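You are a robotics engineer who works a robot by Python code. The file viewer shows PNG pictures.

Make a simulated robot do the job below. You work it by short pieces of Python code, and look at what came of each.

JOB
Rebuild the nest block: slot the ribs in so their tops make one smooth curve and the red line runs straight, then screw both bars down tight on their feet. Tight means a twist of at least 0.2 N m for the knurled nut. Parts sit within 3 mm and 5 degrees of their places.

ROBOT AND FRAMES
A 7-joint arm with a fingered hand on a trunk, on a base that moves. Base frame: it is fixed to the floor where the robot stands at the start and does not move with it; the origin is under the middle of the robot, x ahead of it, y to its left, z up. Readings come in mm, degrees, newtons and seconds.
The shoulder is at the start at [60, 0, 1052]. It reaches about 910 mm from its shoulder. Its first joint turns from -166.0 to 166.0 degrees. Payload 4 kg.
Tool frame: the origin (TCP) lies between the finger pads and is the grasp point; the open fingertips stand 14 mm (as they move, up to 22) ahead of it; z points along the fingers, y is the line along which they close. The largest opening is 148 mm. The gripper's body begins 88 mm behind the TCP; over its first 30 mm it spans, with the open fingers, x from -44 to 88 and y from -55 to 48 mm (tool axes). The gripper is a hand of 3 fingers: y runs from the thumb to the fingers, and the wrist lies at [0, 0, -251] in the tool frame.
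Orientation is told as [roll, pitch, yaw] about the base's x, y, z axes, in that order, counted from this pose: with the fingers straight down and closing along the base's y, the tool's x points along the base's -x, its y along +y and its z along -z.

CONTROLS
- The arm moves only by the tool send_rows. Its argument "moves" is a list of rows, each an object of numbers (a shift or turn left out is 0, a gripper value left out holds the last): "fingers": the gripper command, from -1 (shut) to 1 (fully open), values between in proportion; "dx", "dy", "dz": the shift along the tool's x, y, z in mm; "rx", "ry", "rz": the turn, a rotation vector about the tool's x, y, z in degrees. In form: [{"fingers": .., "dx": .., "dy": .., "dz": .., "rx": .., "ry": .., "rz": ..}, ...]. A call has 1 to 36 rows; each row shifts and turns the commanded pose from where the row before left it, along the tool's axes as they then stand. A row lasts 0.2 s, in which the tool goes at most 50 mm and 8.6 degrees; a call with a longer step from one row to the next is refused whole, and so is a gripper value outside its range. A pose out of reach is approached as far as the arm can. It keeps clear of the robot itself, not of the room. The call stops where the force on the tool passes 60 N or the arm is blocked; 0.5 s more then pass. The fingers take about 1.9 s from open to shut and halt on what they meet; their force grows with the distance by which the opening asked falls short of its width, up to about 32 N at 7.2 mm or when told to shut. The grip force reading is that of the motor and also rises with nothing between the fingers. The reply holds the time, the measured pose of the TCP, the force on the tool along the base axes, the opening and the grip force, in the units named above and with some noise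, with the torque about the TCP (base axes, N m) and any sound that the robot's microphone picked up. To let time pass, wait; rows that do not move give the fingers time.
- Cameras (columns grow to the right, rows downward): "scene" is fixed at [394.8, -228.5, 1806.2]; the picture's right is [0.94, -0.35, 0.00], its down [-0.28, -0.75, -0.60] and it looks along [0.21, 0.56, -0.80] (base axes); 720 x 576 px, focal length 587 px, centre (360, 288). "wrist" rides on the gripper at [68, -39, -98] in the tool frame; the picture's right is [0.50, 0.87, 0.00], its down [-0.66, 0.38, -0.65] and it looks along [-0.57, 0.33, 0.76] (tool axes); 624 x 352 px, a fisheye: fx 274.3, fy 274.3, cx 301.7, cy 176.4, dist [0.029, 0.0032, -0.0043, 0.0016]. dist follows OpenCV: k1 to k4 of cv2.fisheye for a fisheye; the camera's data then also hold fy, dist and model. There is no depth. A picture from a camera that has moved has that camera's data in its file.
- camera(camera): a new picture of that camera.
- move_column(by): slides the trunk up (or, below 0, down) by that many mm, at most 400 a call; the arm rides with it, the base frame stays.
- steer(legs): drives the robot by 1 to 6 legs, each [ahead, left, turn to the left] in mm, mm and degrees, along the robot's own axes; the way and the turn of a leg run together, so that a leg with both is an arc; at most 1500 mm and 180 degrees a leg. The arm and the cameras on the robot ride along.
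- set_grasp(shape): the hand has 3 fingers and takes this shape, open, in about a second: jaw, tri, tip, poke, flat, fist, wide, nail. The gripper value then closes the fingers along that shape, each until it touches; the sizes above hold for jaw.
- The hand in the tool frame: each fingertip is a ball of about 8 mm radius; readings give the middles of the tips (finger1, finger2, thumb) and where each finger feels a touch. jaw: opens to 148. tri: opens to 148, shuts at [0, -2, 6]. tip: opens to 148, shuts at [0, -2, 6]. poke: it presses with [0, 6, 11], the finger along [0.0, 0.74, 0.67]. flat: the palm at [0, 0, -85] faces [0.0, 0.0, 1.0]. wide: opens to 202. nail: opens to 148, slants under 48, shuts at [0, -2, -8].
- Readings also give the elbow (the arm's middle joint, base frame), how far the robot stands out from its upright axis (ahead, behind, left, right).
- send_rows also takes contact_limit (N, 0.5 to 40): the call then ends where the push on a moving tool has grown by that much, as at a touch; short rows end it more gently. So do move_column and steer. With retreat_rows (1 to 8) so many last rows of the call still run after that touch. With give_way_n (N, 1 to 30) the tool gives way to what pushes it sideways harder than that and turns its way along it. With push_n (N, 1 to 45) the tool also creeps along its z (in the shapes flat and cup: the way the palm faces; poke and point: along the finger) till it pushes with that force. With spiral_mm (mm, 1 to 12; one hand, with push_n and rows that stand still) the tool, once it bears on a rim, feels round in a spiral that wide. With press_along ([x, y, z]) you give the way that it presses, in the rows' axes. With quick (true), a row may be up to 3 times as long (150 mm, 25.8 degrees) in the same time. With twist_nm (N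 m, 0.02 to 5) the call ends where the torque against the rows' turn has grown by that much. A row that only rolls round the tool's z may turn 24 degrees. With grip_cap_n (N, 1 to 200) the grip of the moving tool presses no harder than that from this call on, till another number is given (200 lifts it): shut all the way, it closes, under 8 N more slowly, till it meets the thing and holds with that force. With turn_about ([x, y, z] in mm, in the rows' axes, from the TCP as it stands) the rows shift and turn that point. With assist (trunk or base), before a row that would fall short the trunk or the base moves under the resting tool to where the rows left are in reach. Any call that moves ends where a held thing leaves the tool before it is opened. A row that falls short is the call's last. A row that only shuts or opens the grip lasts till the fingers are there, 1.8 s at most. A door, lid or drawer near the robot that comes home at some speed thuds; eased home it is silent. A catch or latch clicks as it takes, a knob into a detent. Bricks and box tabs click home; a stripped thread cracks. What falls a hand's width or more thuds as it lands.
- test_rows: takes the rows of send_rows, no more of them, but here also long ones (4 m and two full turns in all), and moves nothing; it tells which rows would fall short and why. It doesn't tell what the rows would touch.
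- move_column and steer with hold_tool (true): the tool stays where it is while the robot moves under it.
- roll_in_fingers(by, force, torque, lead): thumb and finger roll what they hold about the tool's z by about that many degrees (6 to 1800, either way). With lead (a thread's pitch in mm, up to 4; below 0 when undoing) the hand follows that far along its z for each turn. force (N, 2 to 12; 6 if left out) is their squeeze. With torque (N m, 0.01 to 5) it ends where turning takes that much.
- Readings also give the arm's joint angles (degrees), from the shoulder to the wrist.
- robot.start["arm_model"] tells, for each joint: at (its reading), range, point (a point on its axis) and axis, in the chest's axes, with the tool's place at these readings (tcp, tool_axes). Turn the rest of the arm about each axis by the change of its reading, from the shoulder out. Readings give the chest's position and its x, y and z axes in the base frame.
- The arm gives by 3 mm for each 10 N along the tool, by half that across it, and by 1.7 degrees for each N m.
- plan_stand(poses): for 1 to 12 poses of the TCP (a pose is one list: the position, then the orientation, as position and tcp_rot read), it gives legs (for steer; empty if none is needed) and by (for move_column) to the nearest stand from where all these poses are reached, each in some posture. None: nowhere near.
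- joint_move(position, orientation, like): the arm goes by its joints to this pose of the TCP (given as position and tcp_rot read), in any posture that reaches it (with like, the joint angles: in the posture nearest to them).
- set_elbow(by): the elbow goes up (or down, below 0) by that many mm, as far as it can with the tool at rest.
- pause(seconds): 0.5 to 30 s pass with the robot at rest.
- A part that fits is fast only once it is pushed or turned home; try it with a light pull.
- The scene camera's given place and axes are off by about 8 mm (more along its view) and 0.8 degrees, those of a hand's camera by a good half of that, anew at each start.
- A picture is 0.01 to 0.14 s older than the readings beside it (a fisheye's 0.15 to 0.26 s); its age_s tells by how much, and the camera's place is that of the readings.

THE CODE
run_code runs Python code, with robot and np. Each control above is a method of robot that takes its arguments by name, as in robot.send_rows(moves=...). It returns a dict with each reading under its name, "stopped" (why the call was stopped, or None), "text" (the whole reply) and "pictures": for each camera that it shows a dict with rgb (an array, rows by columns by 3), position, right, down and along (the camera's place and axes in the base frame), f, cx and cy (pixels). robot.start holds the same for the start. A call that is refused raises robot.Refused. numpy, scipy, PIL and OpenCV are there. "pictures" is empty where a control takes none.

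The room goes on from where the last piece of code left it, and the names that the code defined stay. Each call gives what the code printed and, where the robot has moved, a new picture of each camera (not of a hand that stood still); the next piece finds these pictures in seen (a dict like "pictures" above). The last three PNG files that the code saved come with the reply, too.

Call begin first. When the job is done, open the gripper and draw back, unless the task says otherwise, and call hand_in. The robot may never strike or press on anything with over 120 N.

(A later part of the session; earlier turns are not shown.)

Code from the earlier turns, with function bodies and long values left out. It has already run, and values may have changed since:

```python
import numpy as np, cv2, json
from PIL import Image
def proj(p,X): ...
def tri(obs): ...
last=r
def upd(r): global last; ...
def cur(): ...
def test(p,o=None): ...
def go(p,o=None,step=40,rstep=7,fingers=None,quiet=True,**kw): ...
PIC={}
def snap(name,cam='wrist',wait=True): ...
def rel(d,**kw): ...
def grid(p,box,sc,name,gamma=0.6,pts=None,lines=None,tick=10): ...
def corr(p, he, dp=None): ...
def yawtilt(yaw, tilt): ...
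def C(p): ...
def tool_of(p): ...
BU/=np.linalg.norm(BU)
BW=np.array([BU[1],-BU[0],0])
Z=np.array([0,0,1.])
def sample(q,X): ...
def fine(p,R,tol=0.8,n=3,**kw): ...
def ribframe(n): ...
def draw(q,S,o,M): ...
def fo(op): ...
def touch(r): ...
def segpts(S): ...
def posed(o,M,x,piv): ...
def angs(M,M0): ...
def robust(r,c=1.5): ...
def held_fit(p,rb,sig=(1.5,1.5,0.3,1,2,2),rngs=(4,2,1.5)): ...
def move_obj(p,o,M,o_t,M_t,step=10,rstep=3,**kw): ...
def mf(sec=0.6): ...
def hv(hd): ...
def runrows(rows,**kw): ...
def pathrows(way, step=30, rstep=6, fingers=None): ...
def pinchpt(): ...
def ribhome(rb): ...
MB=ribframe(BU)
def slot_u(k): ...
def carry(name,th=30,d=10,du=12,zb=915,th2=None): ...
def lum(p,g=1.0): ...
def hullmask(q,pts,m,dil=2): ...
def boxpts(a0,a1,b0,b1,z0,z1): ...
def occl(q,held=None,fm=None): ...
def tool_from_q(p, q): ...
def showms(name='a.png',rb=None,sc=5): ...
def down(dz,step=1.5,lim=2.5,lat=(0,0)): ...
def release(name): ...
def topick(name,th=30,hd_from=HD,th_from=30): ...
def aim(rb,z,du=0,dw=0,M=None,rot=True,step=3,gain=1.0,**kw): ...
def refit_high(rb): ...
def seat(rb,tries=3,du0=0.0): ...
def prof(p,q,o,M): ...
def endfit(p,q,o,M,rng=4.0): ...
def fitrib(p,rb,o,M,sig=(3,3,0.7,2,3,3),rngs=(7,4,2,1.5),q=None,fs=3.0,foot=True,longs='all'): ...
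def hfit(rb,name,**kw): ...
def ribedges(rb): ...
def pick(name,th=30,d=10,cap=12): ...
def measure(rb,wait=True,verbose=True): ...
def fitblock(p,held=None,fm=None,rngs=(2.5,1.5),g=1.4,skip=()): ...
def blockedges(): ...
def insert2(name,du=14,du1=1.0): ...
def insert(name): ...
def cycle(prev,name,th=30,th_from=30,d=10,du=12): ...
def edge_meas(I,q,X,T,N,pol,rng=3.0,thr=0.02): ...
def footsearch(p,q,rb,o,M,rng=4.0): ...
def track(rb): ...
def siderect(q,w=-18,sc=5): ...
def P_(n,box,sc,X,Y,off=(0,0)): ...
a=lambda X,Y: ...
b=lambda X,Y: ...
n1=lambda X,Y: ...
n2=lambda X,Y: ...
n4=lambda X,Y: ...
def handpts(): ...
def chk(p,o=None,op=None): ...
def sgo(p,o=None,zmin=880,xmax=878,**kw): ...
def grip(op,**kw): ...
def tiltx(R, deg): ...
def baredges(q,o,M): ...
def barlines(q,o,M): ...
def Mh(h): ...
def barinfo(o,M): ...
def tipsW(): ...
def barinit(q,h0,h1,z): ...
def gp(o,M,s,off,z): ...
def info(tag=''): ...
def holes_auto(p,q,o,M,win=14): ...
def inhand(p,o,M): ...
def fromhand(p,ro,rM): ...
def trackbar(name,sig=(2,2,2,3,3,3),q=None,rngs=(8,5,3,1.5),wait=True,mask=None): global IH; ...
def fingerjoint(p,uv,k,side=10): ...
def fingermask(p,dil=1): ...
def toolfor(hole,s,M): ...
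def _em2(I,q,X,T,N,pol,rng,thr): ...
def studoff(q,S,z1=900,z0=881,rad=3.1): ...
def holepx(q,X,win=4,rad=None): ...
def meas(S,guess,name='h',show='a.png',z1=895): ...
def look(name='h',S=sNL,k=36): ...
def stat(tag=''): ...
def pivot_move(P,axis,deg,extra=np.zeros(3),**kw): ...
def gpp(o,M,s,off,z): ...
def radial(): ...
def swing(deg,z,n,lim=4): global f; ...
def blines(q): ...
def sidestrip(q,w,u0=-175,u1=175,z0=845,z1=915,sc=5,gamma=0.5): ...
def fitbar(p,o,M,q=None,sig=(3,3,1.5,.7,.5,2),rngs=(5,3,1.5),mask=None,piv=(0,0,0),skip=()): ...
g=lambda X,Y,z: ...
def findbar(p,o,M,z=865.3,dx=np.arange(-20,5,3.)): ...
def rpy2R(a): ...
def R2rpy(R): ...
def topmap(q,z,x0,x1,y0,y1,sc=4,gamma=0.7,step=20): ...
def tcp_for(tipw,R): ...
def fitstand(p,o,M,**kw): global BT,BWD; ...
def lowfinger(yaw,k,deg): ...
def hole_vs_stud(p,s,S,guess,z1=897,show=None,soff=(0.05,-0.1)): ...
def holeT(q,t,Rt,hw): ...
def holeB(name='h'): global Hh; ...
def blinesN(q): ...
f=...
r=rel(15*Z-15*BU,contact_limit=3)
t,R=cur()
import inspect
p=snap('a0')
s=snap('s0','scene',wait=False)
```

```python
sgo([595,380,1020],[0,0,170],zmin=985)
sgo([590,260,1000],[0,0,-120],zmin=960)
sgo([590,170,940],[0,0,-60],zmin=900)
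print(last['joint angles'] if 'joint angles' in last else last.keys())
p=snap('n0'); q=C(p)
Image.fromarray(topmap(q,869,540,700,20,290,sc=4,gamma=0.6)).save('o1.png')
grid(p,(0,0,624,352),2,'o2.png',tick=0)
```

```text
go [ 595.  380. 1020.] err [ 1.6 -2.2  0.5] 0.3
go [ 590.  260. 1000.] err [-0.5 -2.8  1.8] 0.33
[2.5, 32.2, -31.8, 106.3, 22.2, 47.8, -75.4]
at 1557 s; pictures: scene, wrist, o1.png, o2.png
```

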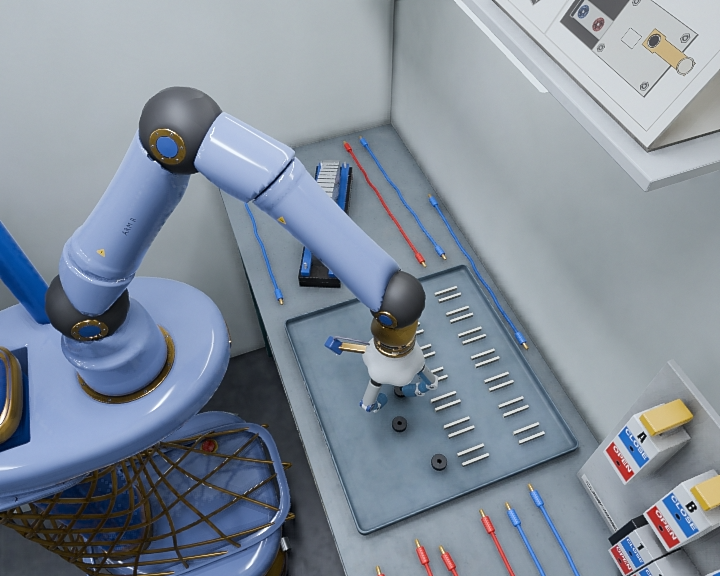

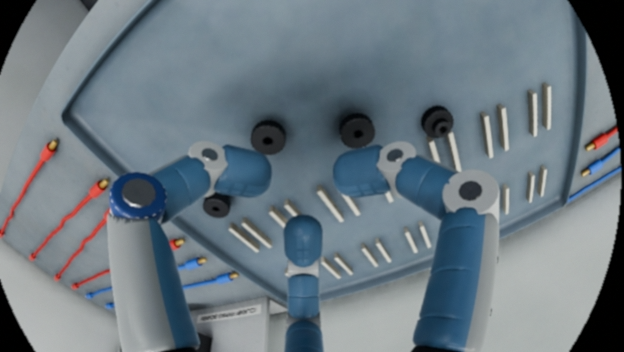

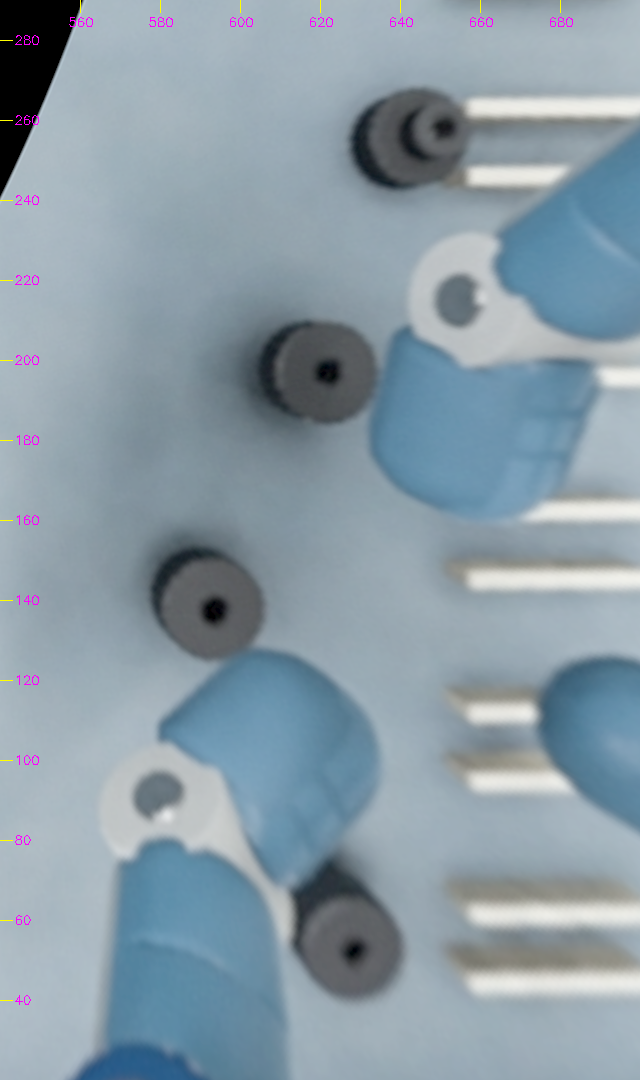

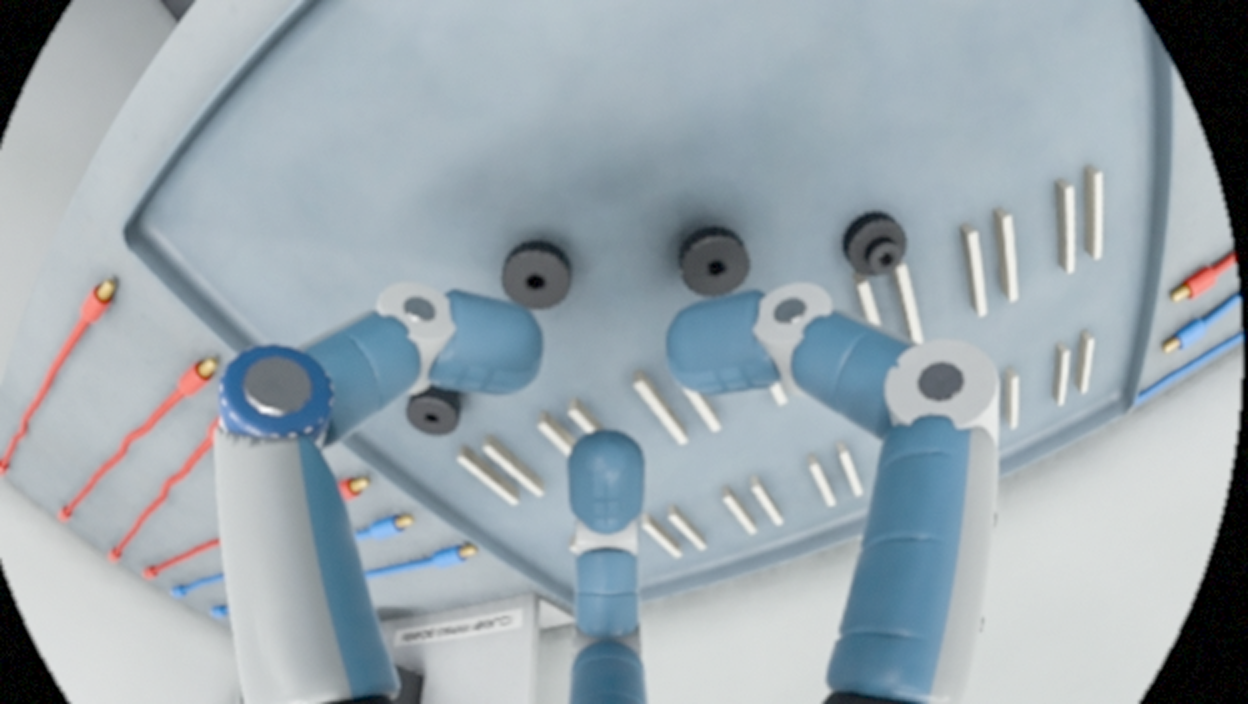

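```python
r=upd(robot.set_grasp(shape='tip')); print(r['opening'],r['fingertips'])
for op in (60,40,34):
    grip(op); info(str(op))
Rn=rpy2R([0,0,-60])
sgo([593.5,137.5,905],Rn,zmin=880); t,Rt,p=fine(np.array([593.5,137.5,905]),Rn)
p=snap('n1'); q=C(p); print(t,R2rpy(Rt))
Image.fromarray(topmap(q,869,560,630,105,175,sc=10,gamma=0.5,step=10)).save('o1.png')
grid(p,(200,80,420,280),5,'o2.png')
```

```text
142.4 [[70.2, 40.5, 5.9], [-69.7, 39.3, 6.0], [0.0, -80.2, 6.3]]
60 op 60.2 gf 0.0 [[31.9, 19.2, 5.9], [-33.5, 19.2, 6.5], [0.6, -37.6, 6.8]] ['mean force: [0.13, -0.08, 0.03]'] tq [0.03, -0.01, -0.01] [589.8, 170.5, 939.8]
40 op 41.1 gf 0.0 [[23.7, 13.9, 5.4], [-24.0, 14.2, 5.8], [-0.3, -27.1, 5.8]] ['mean force: [-0.15, -0.01, 0.06]'] tq [0.01, -0.04, -0.04] [589.8, 170.5, 939.8]
34 op 33.7 gf 0.0 [[21.4, 13.1, 6.6], [-20.8, 12.2, 6.6], [0.6, -25.5, 5.9]] ['mean force: [0.24, -0.21, -0.15]'] tq [0.0, 0.03, 0.0] [589.8, 170.5, 939.8]
go [593.5 137.5 905. ] err [ 1.  -1.5 -3.1] 0.14
[592.62 137.88 905.23] [ -0.22  -0.09 -60.04]
at 1568 s; pictures: scene, wrist, o1.png, o2.png
```

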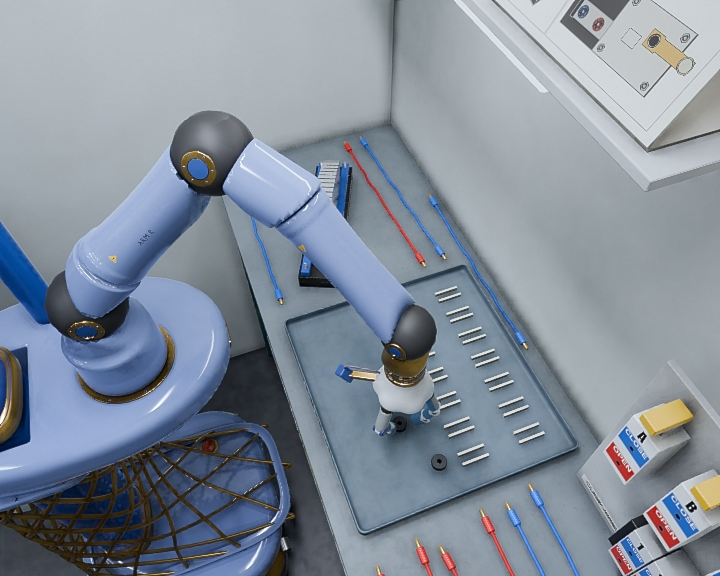

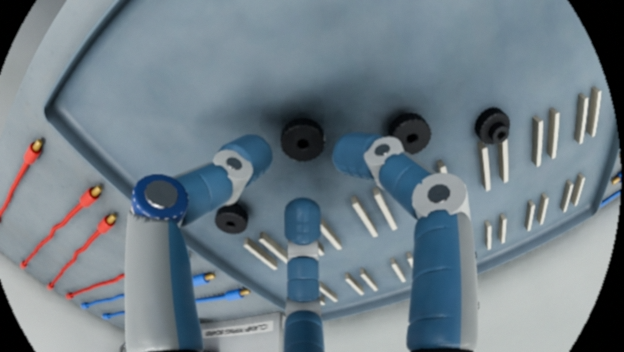

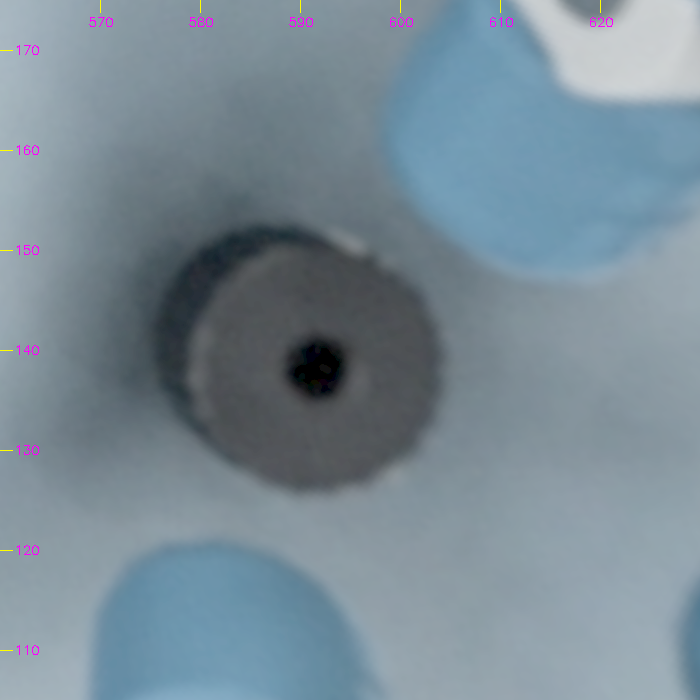

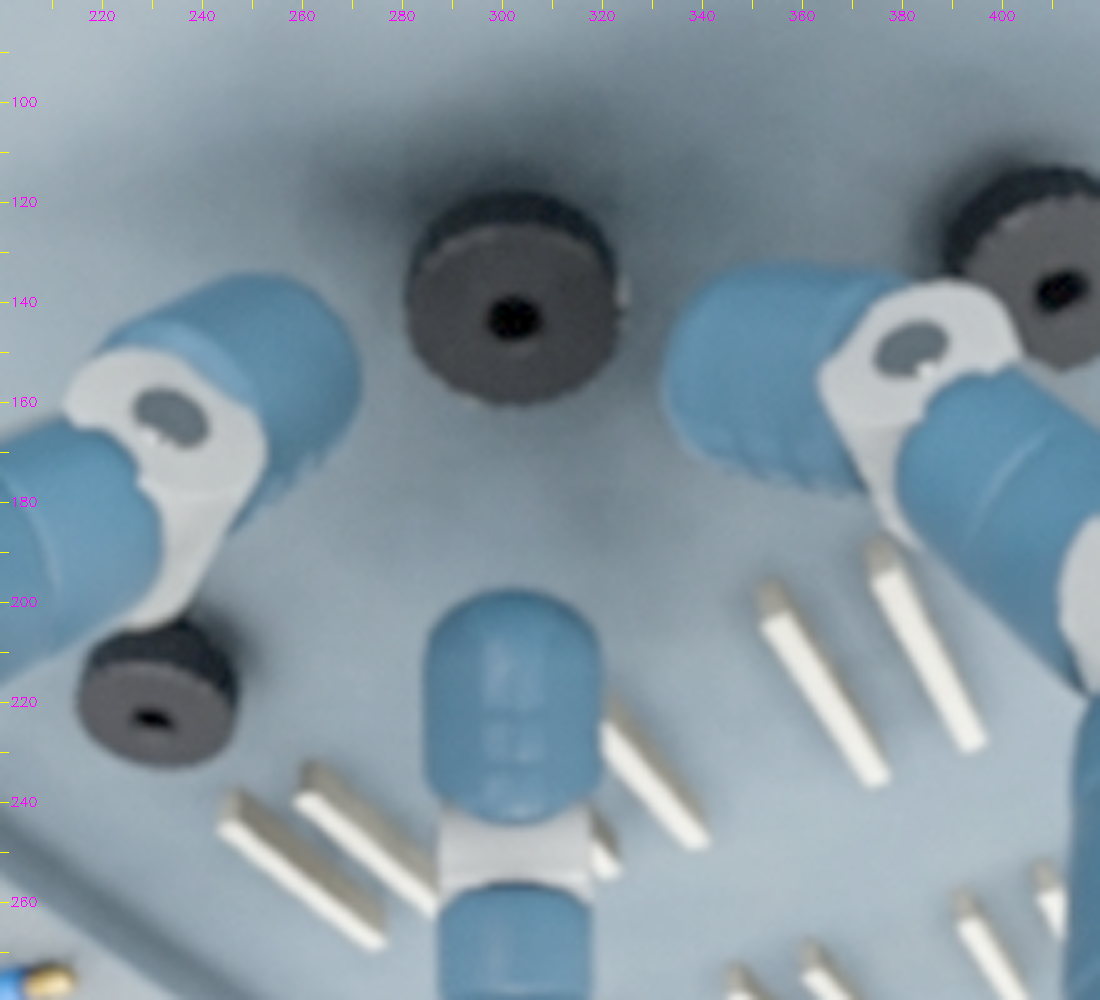

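```python
def nuthole(q,X,rad=7,it=2):
    X=np.array(X,float)
    for _ in range(it):
        g=np.arange(-rad,rad+.01,0.2); dx,dy=np.meshgrid(g,g)
        I=sample(q,np.stack([X[0]+dx,X[1]+dy,np.full(dx.shape,X[2])],-1)).astype(float).mean(-1)
        m=dx**2+dy**2<rad**2; ring=m&(dx**2+dy**2>(rad-1.5)**2)
        bg=np.median(I[ring]); lo=np.percentile(I[m],2)
        w=np.clip((0.5*(bg+lo)+0.2*(bg-lo)-I)/(0.4*(bg-lo)),0,1)*m
        X[0]+=(w*dx).sum()/w.sum(); X[1]+=(w*dy).sum()/w.sum()
    return X
obs=[]
for n,X in(('n0',(593.5,137.5,869)),('n1',(591.6,138.2,869))):
    q=C(PIC[n]); h=nuthole(q,X); print(h); obs.append((q,*proj(q,h)[0]))
print(tri(obs))
obs=[]
for n,X in(('n0',(622,197,869)),('n1',(622,197,869))):
    q=C(PIC[n]); h=nuthole(q,X); print(h); obs.append((q,*proj(q,h)[0]))
print(tri(obs))
obs=[]
for n,X in(('n0',(628.5,52.5,869)),('n1',(628,52.5,869))):
    q=C(PIC[n]); h=nuthole(q,X); print(h); obs.append((q,*proj(q,h)[0]))
print(tri(obs))
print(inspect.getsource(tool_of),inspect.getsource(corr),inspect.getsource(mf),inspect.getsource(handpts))
```

```text
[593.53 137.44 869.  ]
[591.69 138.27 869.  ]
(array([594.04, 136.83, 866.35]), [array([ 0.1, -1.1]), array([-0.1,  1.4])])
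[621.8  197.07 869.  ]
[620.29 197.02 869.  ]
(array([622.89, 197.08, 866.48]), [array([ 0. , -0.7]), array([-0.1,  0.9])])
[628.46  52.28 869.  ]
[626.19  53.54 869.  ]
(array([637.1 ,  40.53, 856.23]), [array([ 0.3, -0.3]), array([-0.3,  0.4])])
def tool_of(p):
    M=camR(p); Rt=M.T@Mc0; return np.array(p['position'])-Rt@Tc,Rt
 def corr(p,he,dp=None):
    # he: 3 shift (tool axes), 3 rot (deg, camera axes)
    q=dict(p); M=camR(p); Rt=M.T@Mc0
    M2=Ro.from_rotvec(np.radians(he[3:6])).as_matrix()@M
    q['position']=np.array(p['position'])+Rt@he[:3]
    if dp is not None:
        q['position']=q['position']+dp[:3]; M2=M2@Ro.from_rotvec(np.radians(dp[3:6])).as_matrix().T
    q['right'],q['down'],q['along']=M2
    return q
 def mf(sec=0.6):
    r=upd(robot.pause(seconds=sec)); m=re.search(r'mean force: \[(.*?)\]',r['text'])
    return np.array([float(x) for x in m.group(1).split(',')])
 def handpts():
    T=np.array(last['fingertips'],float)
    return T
at 1568 s; pictures: none, as the robot has not moved
```

```python
sgo([590,160,925],Rn)
Rv=yawtilt(-30,35)
print(test([590,222,915],Rv))
sgo([590,222,915],Rv,zmin=875)
grip(70)
print(chk([590,222,903],Rv))
p=snap('n2'); q=C(p); print(q['position'],last['joint angles'])
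grid(p,(150,40,450,260),4,'o2.png',gamma=0.45)
```

```text
every row is in reach
fingertips at the last pose, as now bent (base frame): [[584.0, 245.0, 904.0], [614.0, 223.0, 925.0], [584.0, 201.0, 904.0]]
(np.float64(877.0142371233146), np.float64(639.0274455956708))
[461.34 223.75 944.02] [86.3, 40.1, 62.9, 139.8, 49.6, -17.7, -151.6]
at 1572 s; pictures: scene, wrist, o2.png
```

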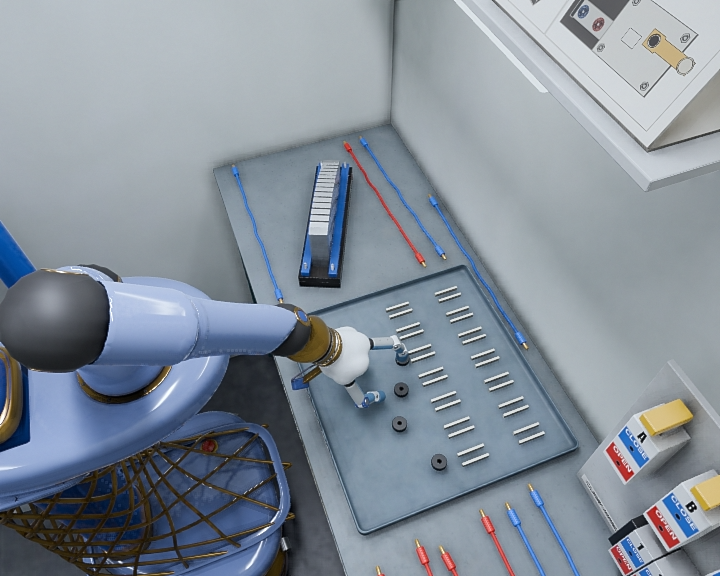

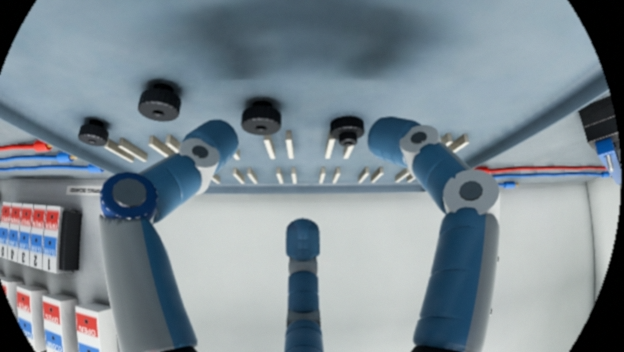

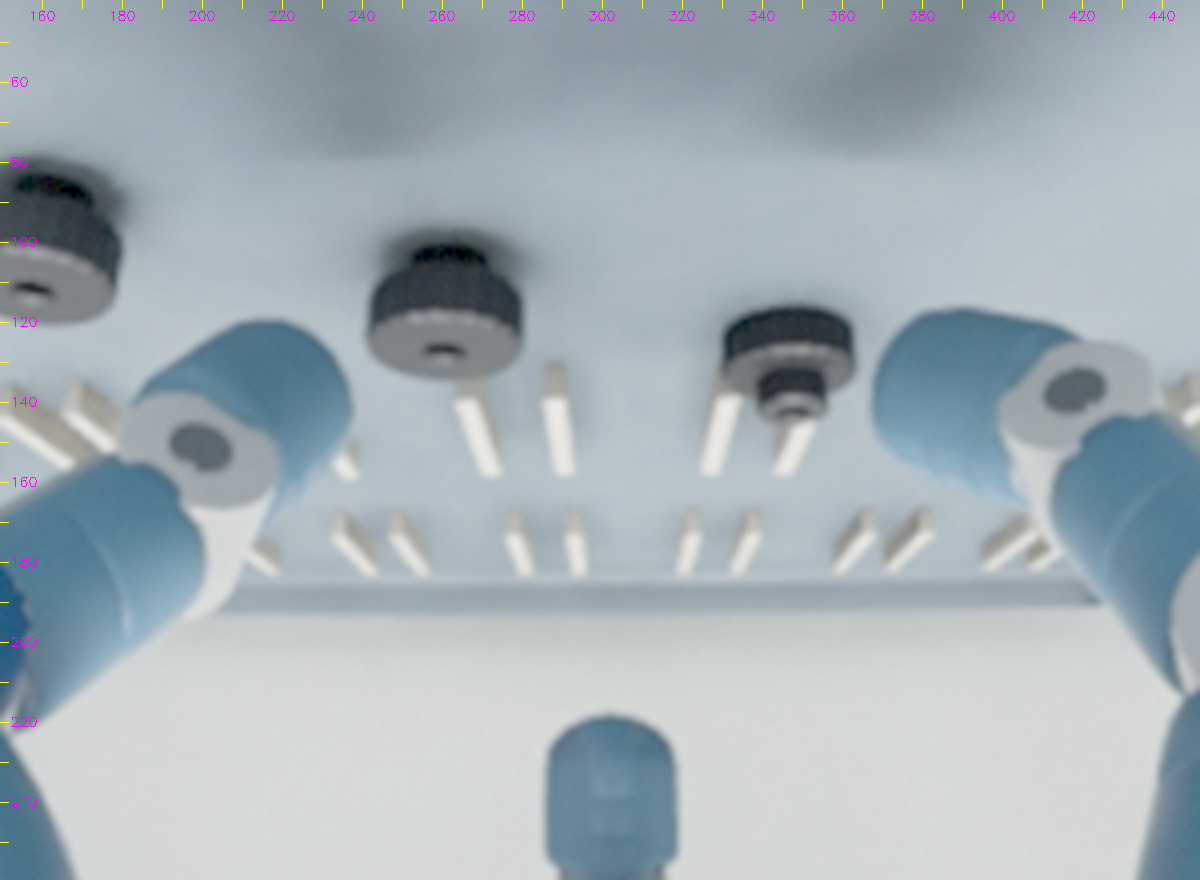

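```python
q=C(PIC['n2'])
obs=[]
for n in('n0','n1','n2'):
    qq=C(PIC[n]); h=nuthole(qq,(621.5,197,869),rad=8); print(h); obs.append((qq,*proj(qq,h)[0]))
X1,res=tri(obs); print(X1,res)
def ring(Xc,r,ax=np.array([0,0,1.]),n=40):
    ax=ax/np.linalg.norm(ax); a=np.cross(ax,[1,0,0] if abs(ax[0])<0.9 else [0,1,0]); a/=np.linalg.norm(a); b=np.cross(ax,a); th=np.linspace(0,2*np.pi,n)
    return Xc+r*(np.cos(th)[:,None]*a+np.sin(th)[:,None]*b)
def nutlines(q,top,ax=np.array([0,0,1.]),rh=12.2,k=8,rc=6,H=16):
    # top: centre of the head's flat face; ax: from collar to head
    return [proj(q,ring(top,rh,ax)),proj(q,ring(top-ax*k,rh,ax)),proj(q,ring(top-ax*H,rc,ax)),proj(q,ring(top,3,ax))]
def vsl(q,X,w=16,z0=-22,z1=10,sc=16,gamma=0.4):
    d=X-q['position']; d[2]=0; d/=np.linalg.norm(d); a=np.cross(d,[0,0,1.])
    A,Zz=np.meshgrid(np.arange(-w,w,1/sc),np.arange(z1,z0,-1/sc))
    im=(255*(sample(q,X+A[...,None]*a+Zz[...,None]*np.array([0,0,1.]))/255.)**gamma).astype(np.uint8).copy()
    for z in range(z0+2,z1,2):
        y=int((z1-z)*sc); cv2.line(im,(0,y),(10,y),(255,255,0),1); cv2.putText(im,str(z),(12,y+4),0,0.4,(255,0,255),1)
    for x in range(-w+2,w,2):
        xx=int((x+w)*sc); cv2.line(im,(xx,0),(xx,10),(255,255,0),1)
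    return im
hF=nuthole(C(PIC['n0']),(650,258,869),rad=5); print(hF)
Image.fromarray(np.hstack([vsl(q,nuthole(q,X1,rad=8)),vsl(q,np.r_[hF[:2]+[1,0],868])])).save('o1.png')
d=X1-q['position']; print(np.degrees(np.arctan2(-d[2],np.hypot(*d[:2]))))
```

```text
[621.8  197.07 869.  ]
[620.29 197.02 869.  ]
[624.02 196.59 869.  ]
[620.06 197.13 870.58] [array([-0.5, -0.7]), array([0.9, 1.1]), array([-0.2, -0.3])]
[651.07 258.19 869.  ]
24.527807806042063
at 1572 s; pictures: o1.png
```

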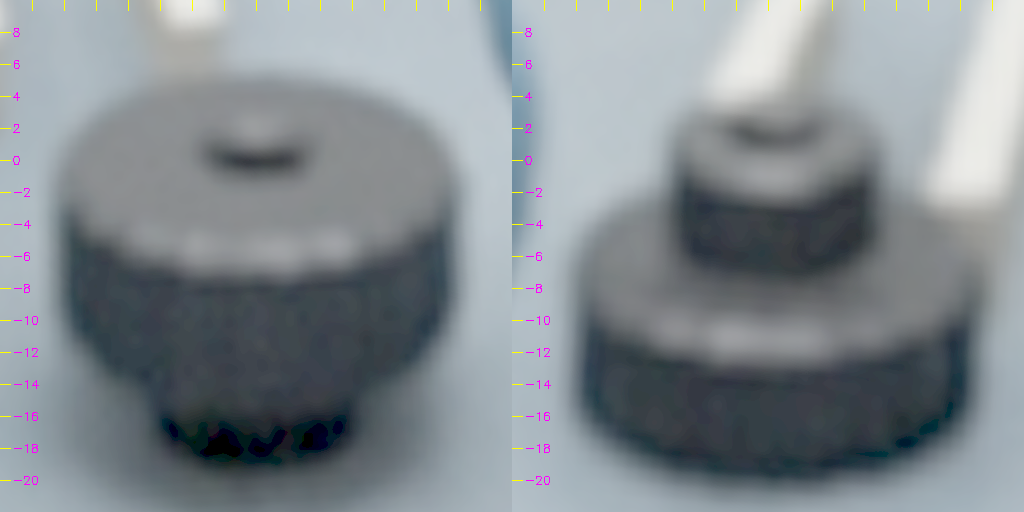

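```python
grip(36)
sgo([592,160,925],Rn,zmin=880); print(last['joint angles'])
N2=np.array([592.5,137.9,869])
sgo([N2[0],N2[1],895],Rn,zmin=872); t,Rt,p=fine(np.array([N2[0],N2[1],895]),Rn)
p=snap('n3'); q=C(p); h=nuthole(q,N2); print(h,t,last['joint angles'],last['opening'])
t,Rt,p=fine(np.array([N2[0],N2[1],886]),Rn); p=snap('n4'); q=C(p); h=nuthole(q,N2); print(h,t)
grid(p,(200,80,420,280),4,'o2.png',gamma=0.5,lines=[proj(q,ring(np.r_[t[:2],869],12.2))])
```

```text
[2.2, 35.7, -34.2, 104.6, 25.8, 48.2, -79.0]
go [592.5 137.9 895. ] err [ 2.2  1.7 -0.5] 0.59
[594.02 138.6  869.  ] [590.53 138.   895.41] [7.1, 39.7, -31.3, 103.6, 28.2, 44.7, -83.4] 36.5
[594.39 137.92 869.  ] [592.14 138.03 885.96]
at 1581 s; pictures: scene, wrist, o2.png
```

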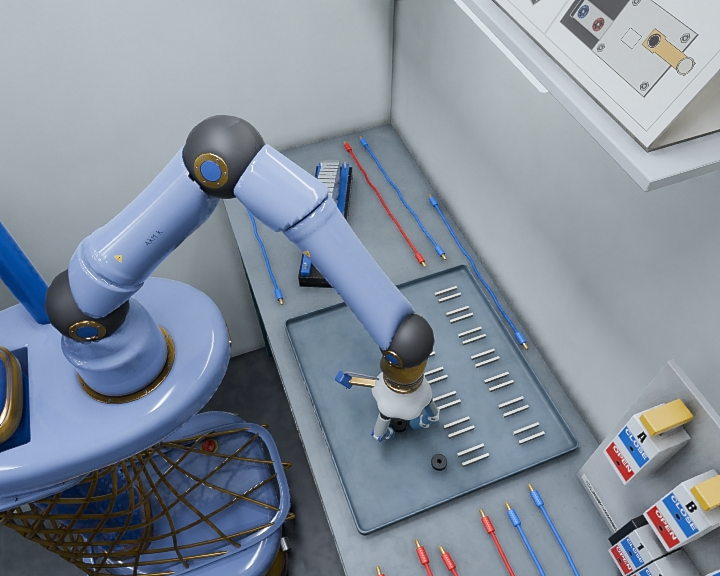

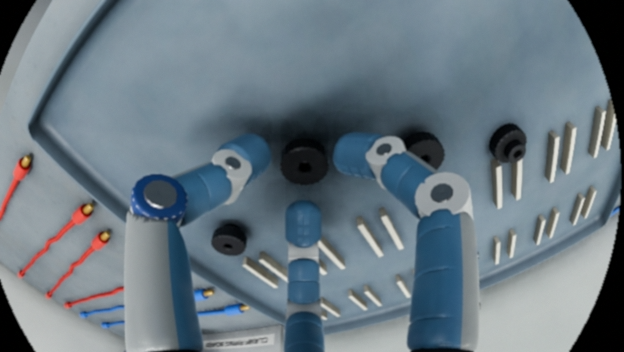

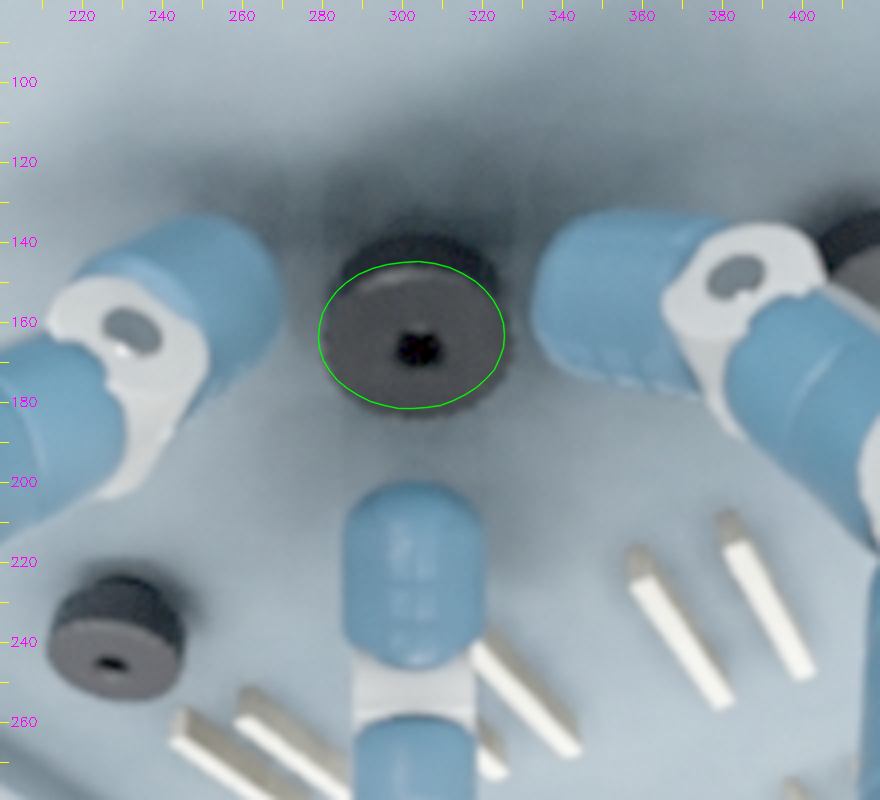

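```python
rel([1.3,0,-8]); 
r=upd(robot.send_rows(moves=[dict(dz=2)]*7,contact_limit=2)); print(r['stopped'],r['position'],r['force'],touch(r))
f=stat('floor'); 
rel([0,0,2.0+0.35*max(f[2],0)]); stat('up')
p=snap('n5'); q=C(p); t,Rt=tool_of(p); h=nuthole(q,N2); print(h,t,Rt.T@(h-t))
grid(p,(200,80,420,280),4,'o2.png',gamma=0.5,lines=[proj(q,ring(np.r_[t[:2],869],12.2))])
```

```text
stopped in row 7: the force on the tool changed by as much as was asked; the commanded pose now lies on the row's line, as far along as the tool got [594.0, 137.9, 868.6] [0.1, -0.3, 1.2] ['touch: [-, -, [1.1, -28.3, 14.5]]']
floor F [0.42 0.2  0.45] tq [0.0, 0.03, 0.02] [594.1, 138.0, 868.5] gf 0.0
up F [-0.24 -0.28 -0.18] tq [-0.02, 0.02, 0.02] [593.8, 138.0, 870.9] gf 0.0
[594.74 139.43 869.  ] [593.83 138.22 868.93] [ 0.6   1.39 -0.07]
at 1586 s; pictures: scene, wrist, o2.png
```

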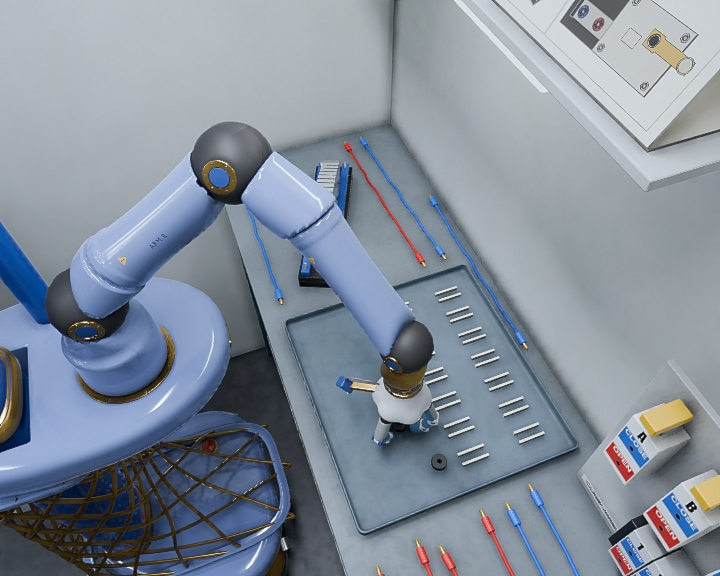

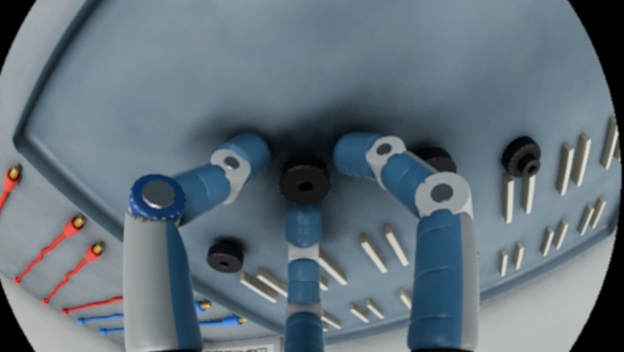

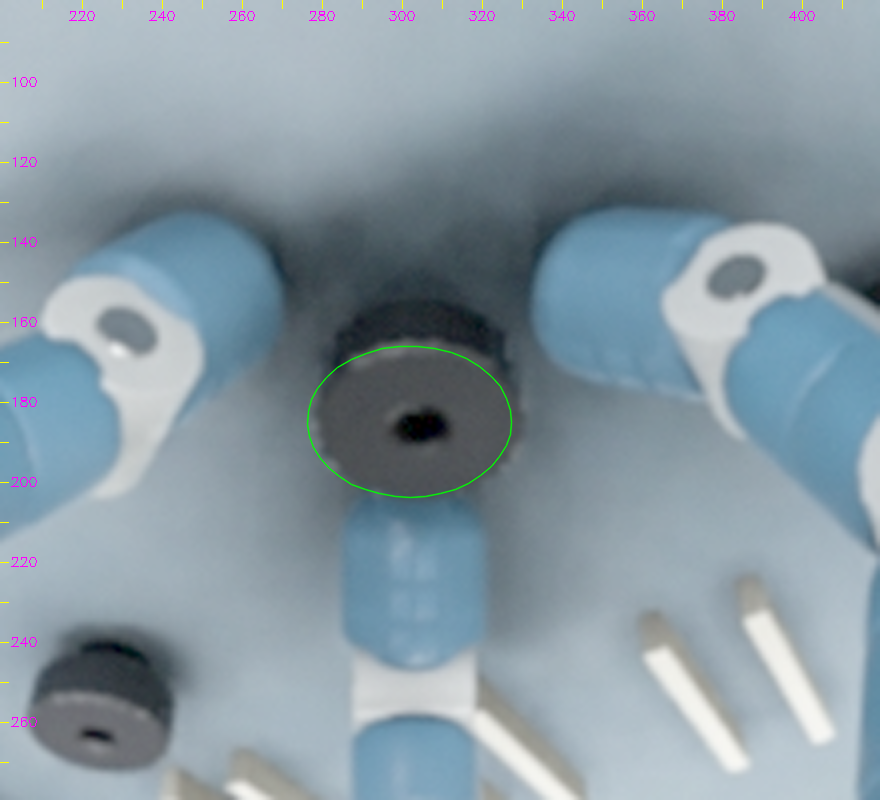

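```python
r=upd(robot.send_rows(moves=[dict(fingers=-1)],grip_cap_n=6)); print(r['text'])
info('held'); info('held')
p=snap('n6'); q=C(p); t,Rt=tool_of(p); h=nuthole(q,N2); print(h,t,Rt.T@(h-t))
grid(p,(200,80,420,280),4,'o2.png',gamma=0.5,lines=[proj(q,ring(np.r_[t[:2],869],12.2))])
```

```text
t: 1587.2
position: [593.8, 138.1, 870.8]
tcp_rot: [-0.2, -0.2, -60.2]
force: [-0.1, 0.1, 0.0]
mean force: [-0.1, 0.1, 0.09]
torque: [0.0, 0.01, -0.01]
opening: 22.1
gripper_force: 6.1
shape: tip
fingertips: [[16.2, 9.6, 5.0], [-16.8, 9.4, 4.4], [0.2, -16.2, 6.4]]
touch: [[11.8, 6.2, 4.5], [-11.6, 6.7, 4.3], [-0.6, -12.2, 5.9]]
joint angles: [7.1, 42.9, -31.0, 103.5, 31.2, 42.4, -85.0]
elbow: [442.1, 326.0, 1340.6]
joints allow a turn about the tool's z of: [280.0, -160.0]
trunk travel left (down, up): [-549.0, 41.0]
robot x, y, heading: [132.2, 377.6, -0.1]
stands out: [519.0, 314.0, 334.0, 317.0]
chest position: [133.9, 376.5, 1113.8]
chest axes: [[1.0, -0.0037, -0.0001], [0.0037, 1.0, 0.0], [0.0001, 0.0, 1.0]]
held op 22.1 gf 5.9 [[16.2, 9.6, 5.0], [-16.8, 9.4, 4.4], [0.2, -16.2, 6.4]] ['mean force: [-0.18, -0.07, 0.09]', 'touch: [[12.2, 5.9, 4.9], [-10.7, 7.4, 5.3], [-1.0, -11.8, 6.1]]'] tq [0.03, 0.01, 0.0] [593.9, 138.1, 870.9]
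held op 22.6 gf 6.1 [[16.2, 9.6, 5.0], [-16.8, 9.4, 4.4], [0.2, -16.2, 6.4]] ['mean force: [0.25, -0.02, 0.01]', 'touch: [[11.9, 6.0, 5.0], [-12.0, 6.6, 4.5], [-0.9, -11.4, 6.1]]'] tq [-0.02, -0.01, 0.01] [593.8, 138.0, 870.9]
[595.27 138.05 869.  ] [593.82 138.21 868.83] [-0.86  1.18 -0.17]
at 1590 s; pictures: scene, wrist, o2.png
```

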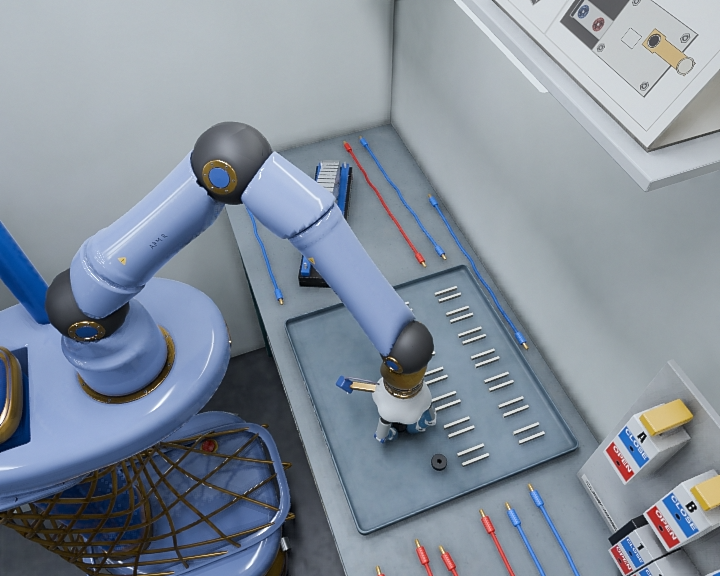

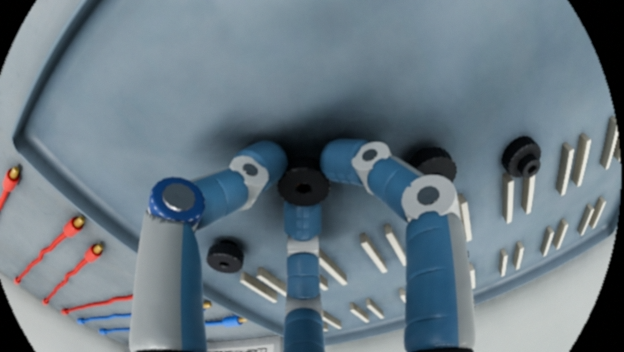

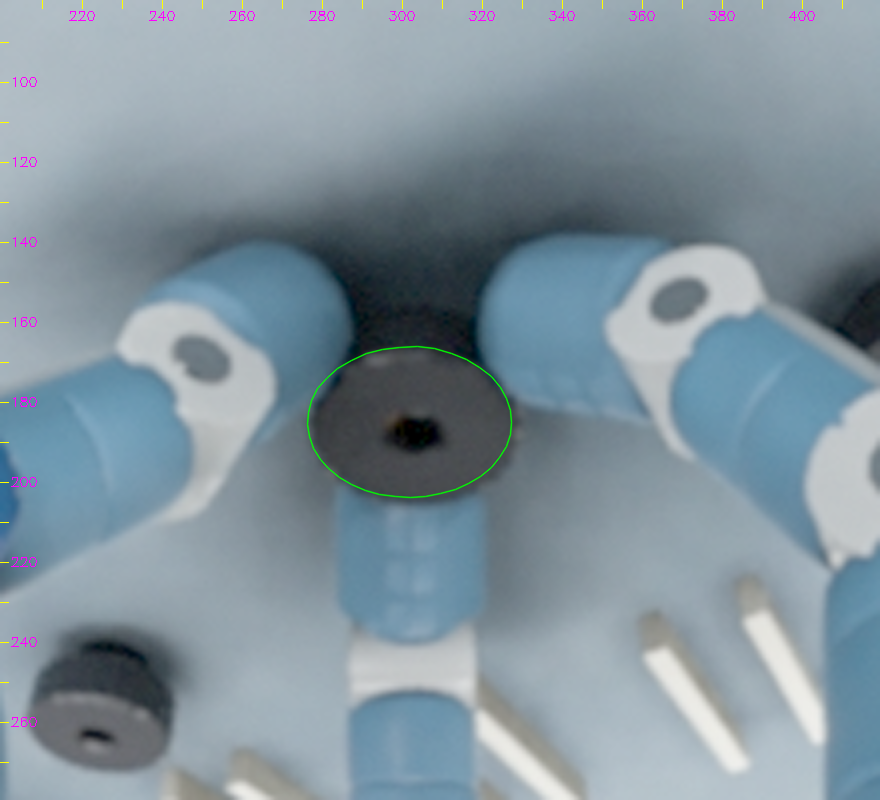

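```python
for n in('n0','n1','n3','n4','n5','n6'):
    p=PIC[n]; t,Rt=tool_of(p); print(n,Rt.T@(t-p['tcp']))
t0=last['t'] if 't' in last else None
import time; w0=time.time()
r=upd(robot.roll_in_fingers(by=30,force=4)); print(r['text'],time.time()-w0)
p=snap('n7'); q=C(p); t,Rt=tool_of(p); h=nuthole(q,N2); print(h,t,Rt.T@(h-t))
grid(p,(200,80,420,280),4,'o2.png',gamma=0.5)
```

```text
n0 [-0.3  -1.52 -0.69]
n1 [ 1.06 -3.47  0.48]
n3 [ 1.2  -0.99 -0.71]
n4 [-0.54 -0.86  0.59]
n5 [0.18 0.14 1.97]
n6 [0.17 0.13 2.07]
t: 1595.3
position: [594.7, 138.3, 870.1]
tcp_rot: [0.0, 0.2, -89.8]
force: [-0.9, -1.1, 0.0]
mean force: [-0.11, -0.13, 0.08]
torque: [0.01, -0.01, 0.02]
opening: 35.2
gripper_force: 0.1
shape: tip
fingertips: [[21.4, 12.0, 6.4], [-21.2, 12.2, 6.0], [0.5, -25.0, 6.8]]
joint angles: [7.1, 42.9, -31.3, 103.4, 31.8, 42.7, -56.1]
elbow: [441.2, 325.0, 1340.9]
trunk travel left (down, up): [-549.0, 41.0]
robot x, y, heading: [132.2, 377.6, -0.1]
stands out: [517.0, 314.0, 334.0, 317.0]
chest position: [135.3, 377.7, 1111.9]
chest axes: [[1.0, -0.0037, -0.0001], [0.0037, 1.0, 0.0], [0.0001, 0.0, 1.0]]
fingers rolled: 30.0
strokes: 1 8.503956317901611
[594.9 137.4 869. ] [592.63 139.   870.69] [-1.61  2.26  1.69]
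at 1596 s; pictures: scene, wrist, o2.png
```

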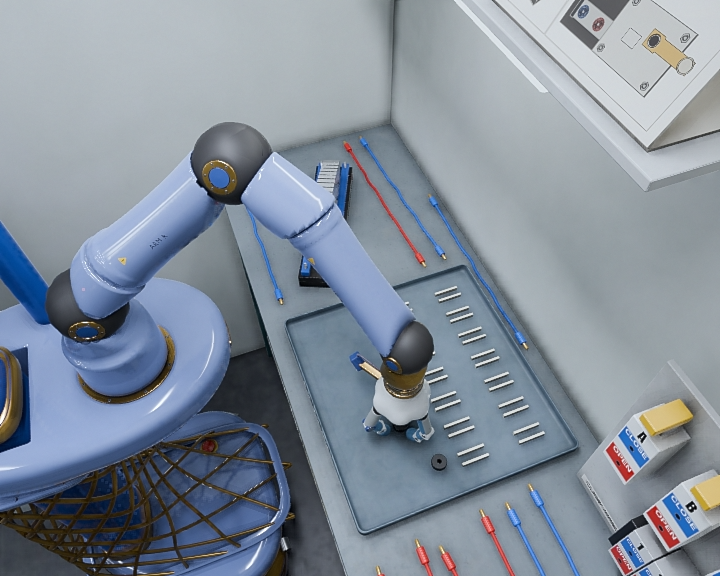

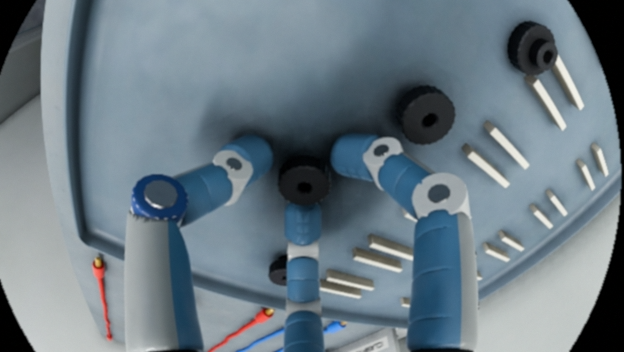

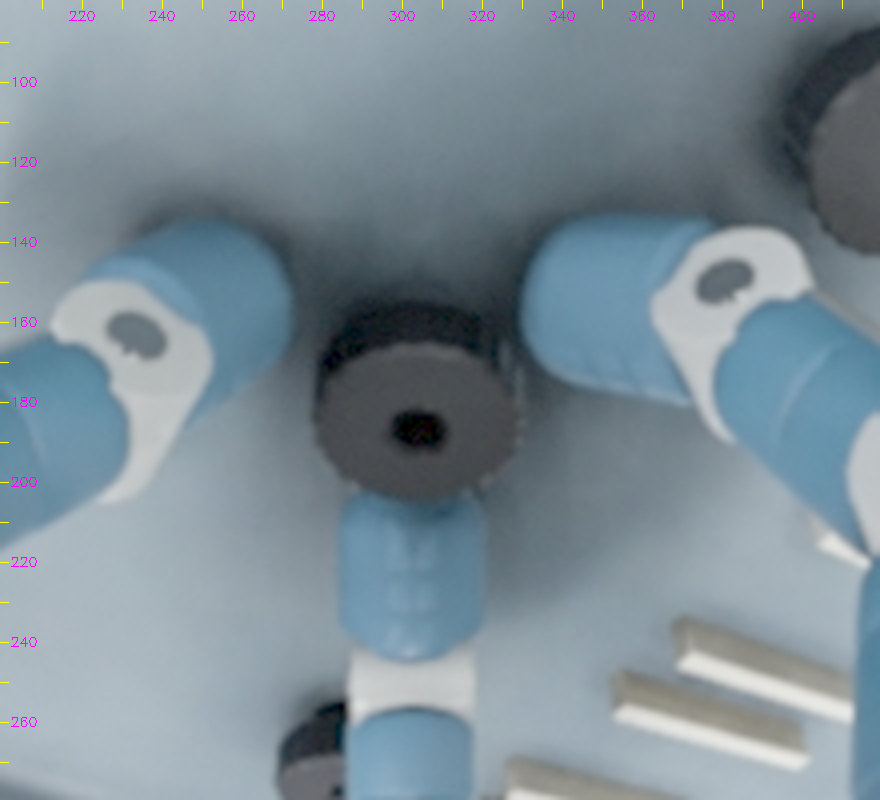

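```python
r=upd(robot.send_rows(moves=[dict(fingers=-1)],grip_cap_n=10)); info('held')
p=snap('n8'); 
r=upd(robot.send_rows(moves=[dict(dz=-5)]*4)); print(r['stopped']); info('lift')
go(cur()[0]+[0,0,30]); 
p=snap('n9'); 
def toolcam(p):
    q=C(p); t,Rt=tool_of(p); qq=dict(q); qq['position']=Rt.T@(q['position']-t)
    for k in('right','down','along'): qq[k]=Rt.T@q[k]
    return qq
for n in('n6','n8','n9'):
    print(n,nuthole(toolcam(PIC[n]),(0,1,2)))
Image.fromarray(np.hstack([grid(PIC[n],(262,135,342,225),8,None,gamma=0.45) for n in('n8','n9')])).save('o1.png')
```

```text
held op 23.8 gf 10.0 [[16.3, 8.8, 5.1], [-15.0, 8.4, 5.1], [0.1, -18.9, 5.0]] ['mean force: [-0.06, 0.18, 0.0]', 'touch: [[11.0, 5.4, 5.9], [-9.9, 6.0, 5.1], [0.6, -12.7, 4.3]]'] tq [0.02, -0.02, 0.02] [594.7, 138.3, 870.0]
None
lift op 23.8 gf 10.0 [[16.3, 8.8, 5.1], [-15.0, 8.4, 5.1], [0.1, -18.9, 5.0]] ['mean force: [-0.41, 0.08, -0.09]', 'touch: [[11.5, 6.4, 4.9], [-9.7, 5.7, 5.4], [0.2, -13.4, 5.1]]'] tq [-0.01, 0.01, -0.01] [595.0, 138.1, 890.9]
n6 [-2.6   2.21  2.  ]
n8 [-1.78  0.77  2.  ]
n9 [-1.9   0.52  2.  ]
at 1602 s; pictures: scene, wrist, o1.png
```

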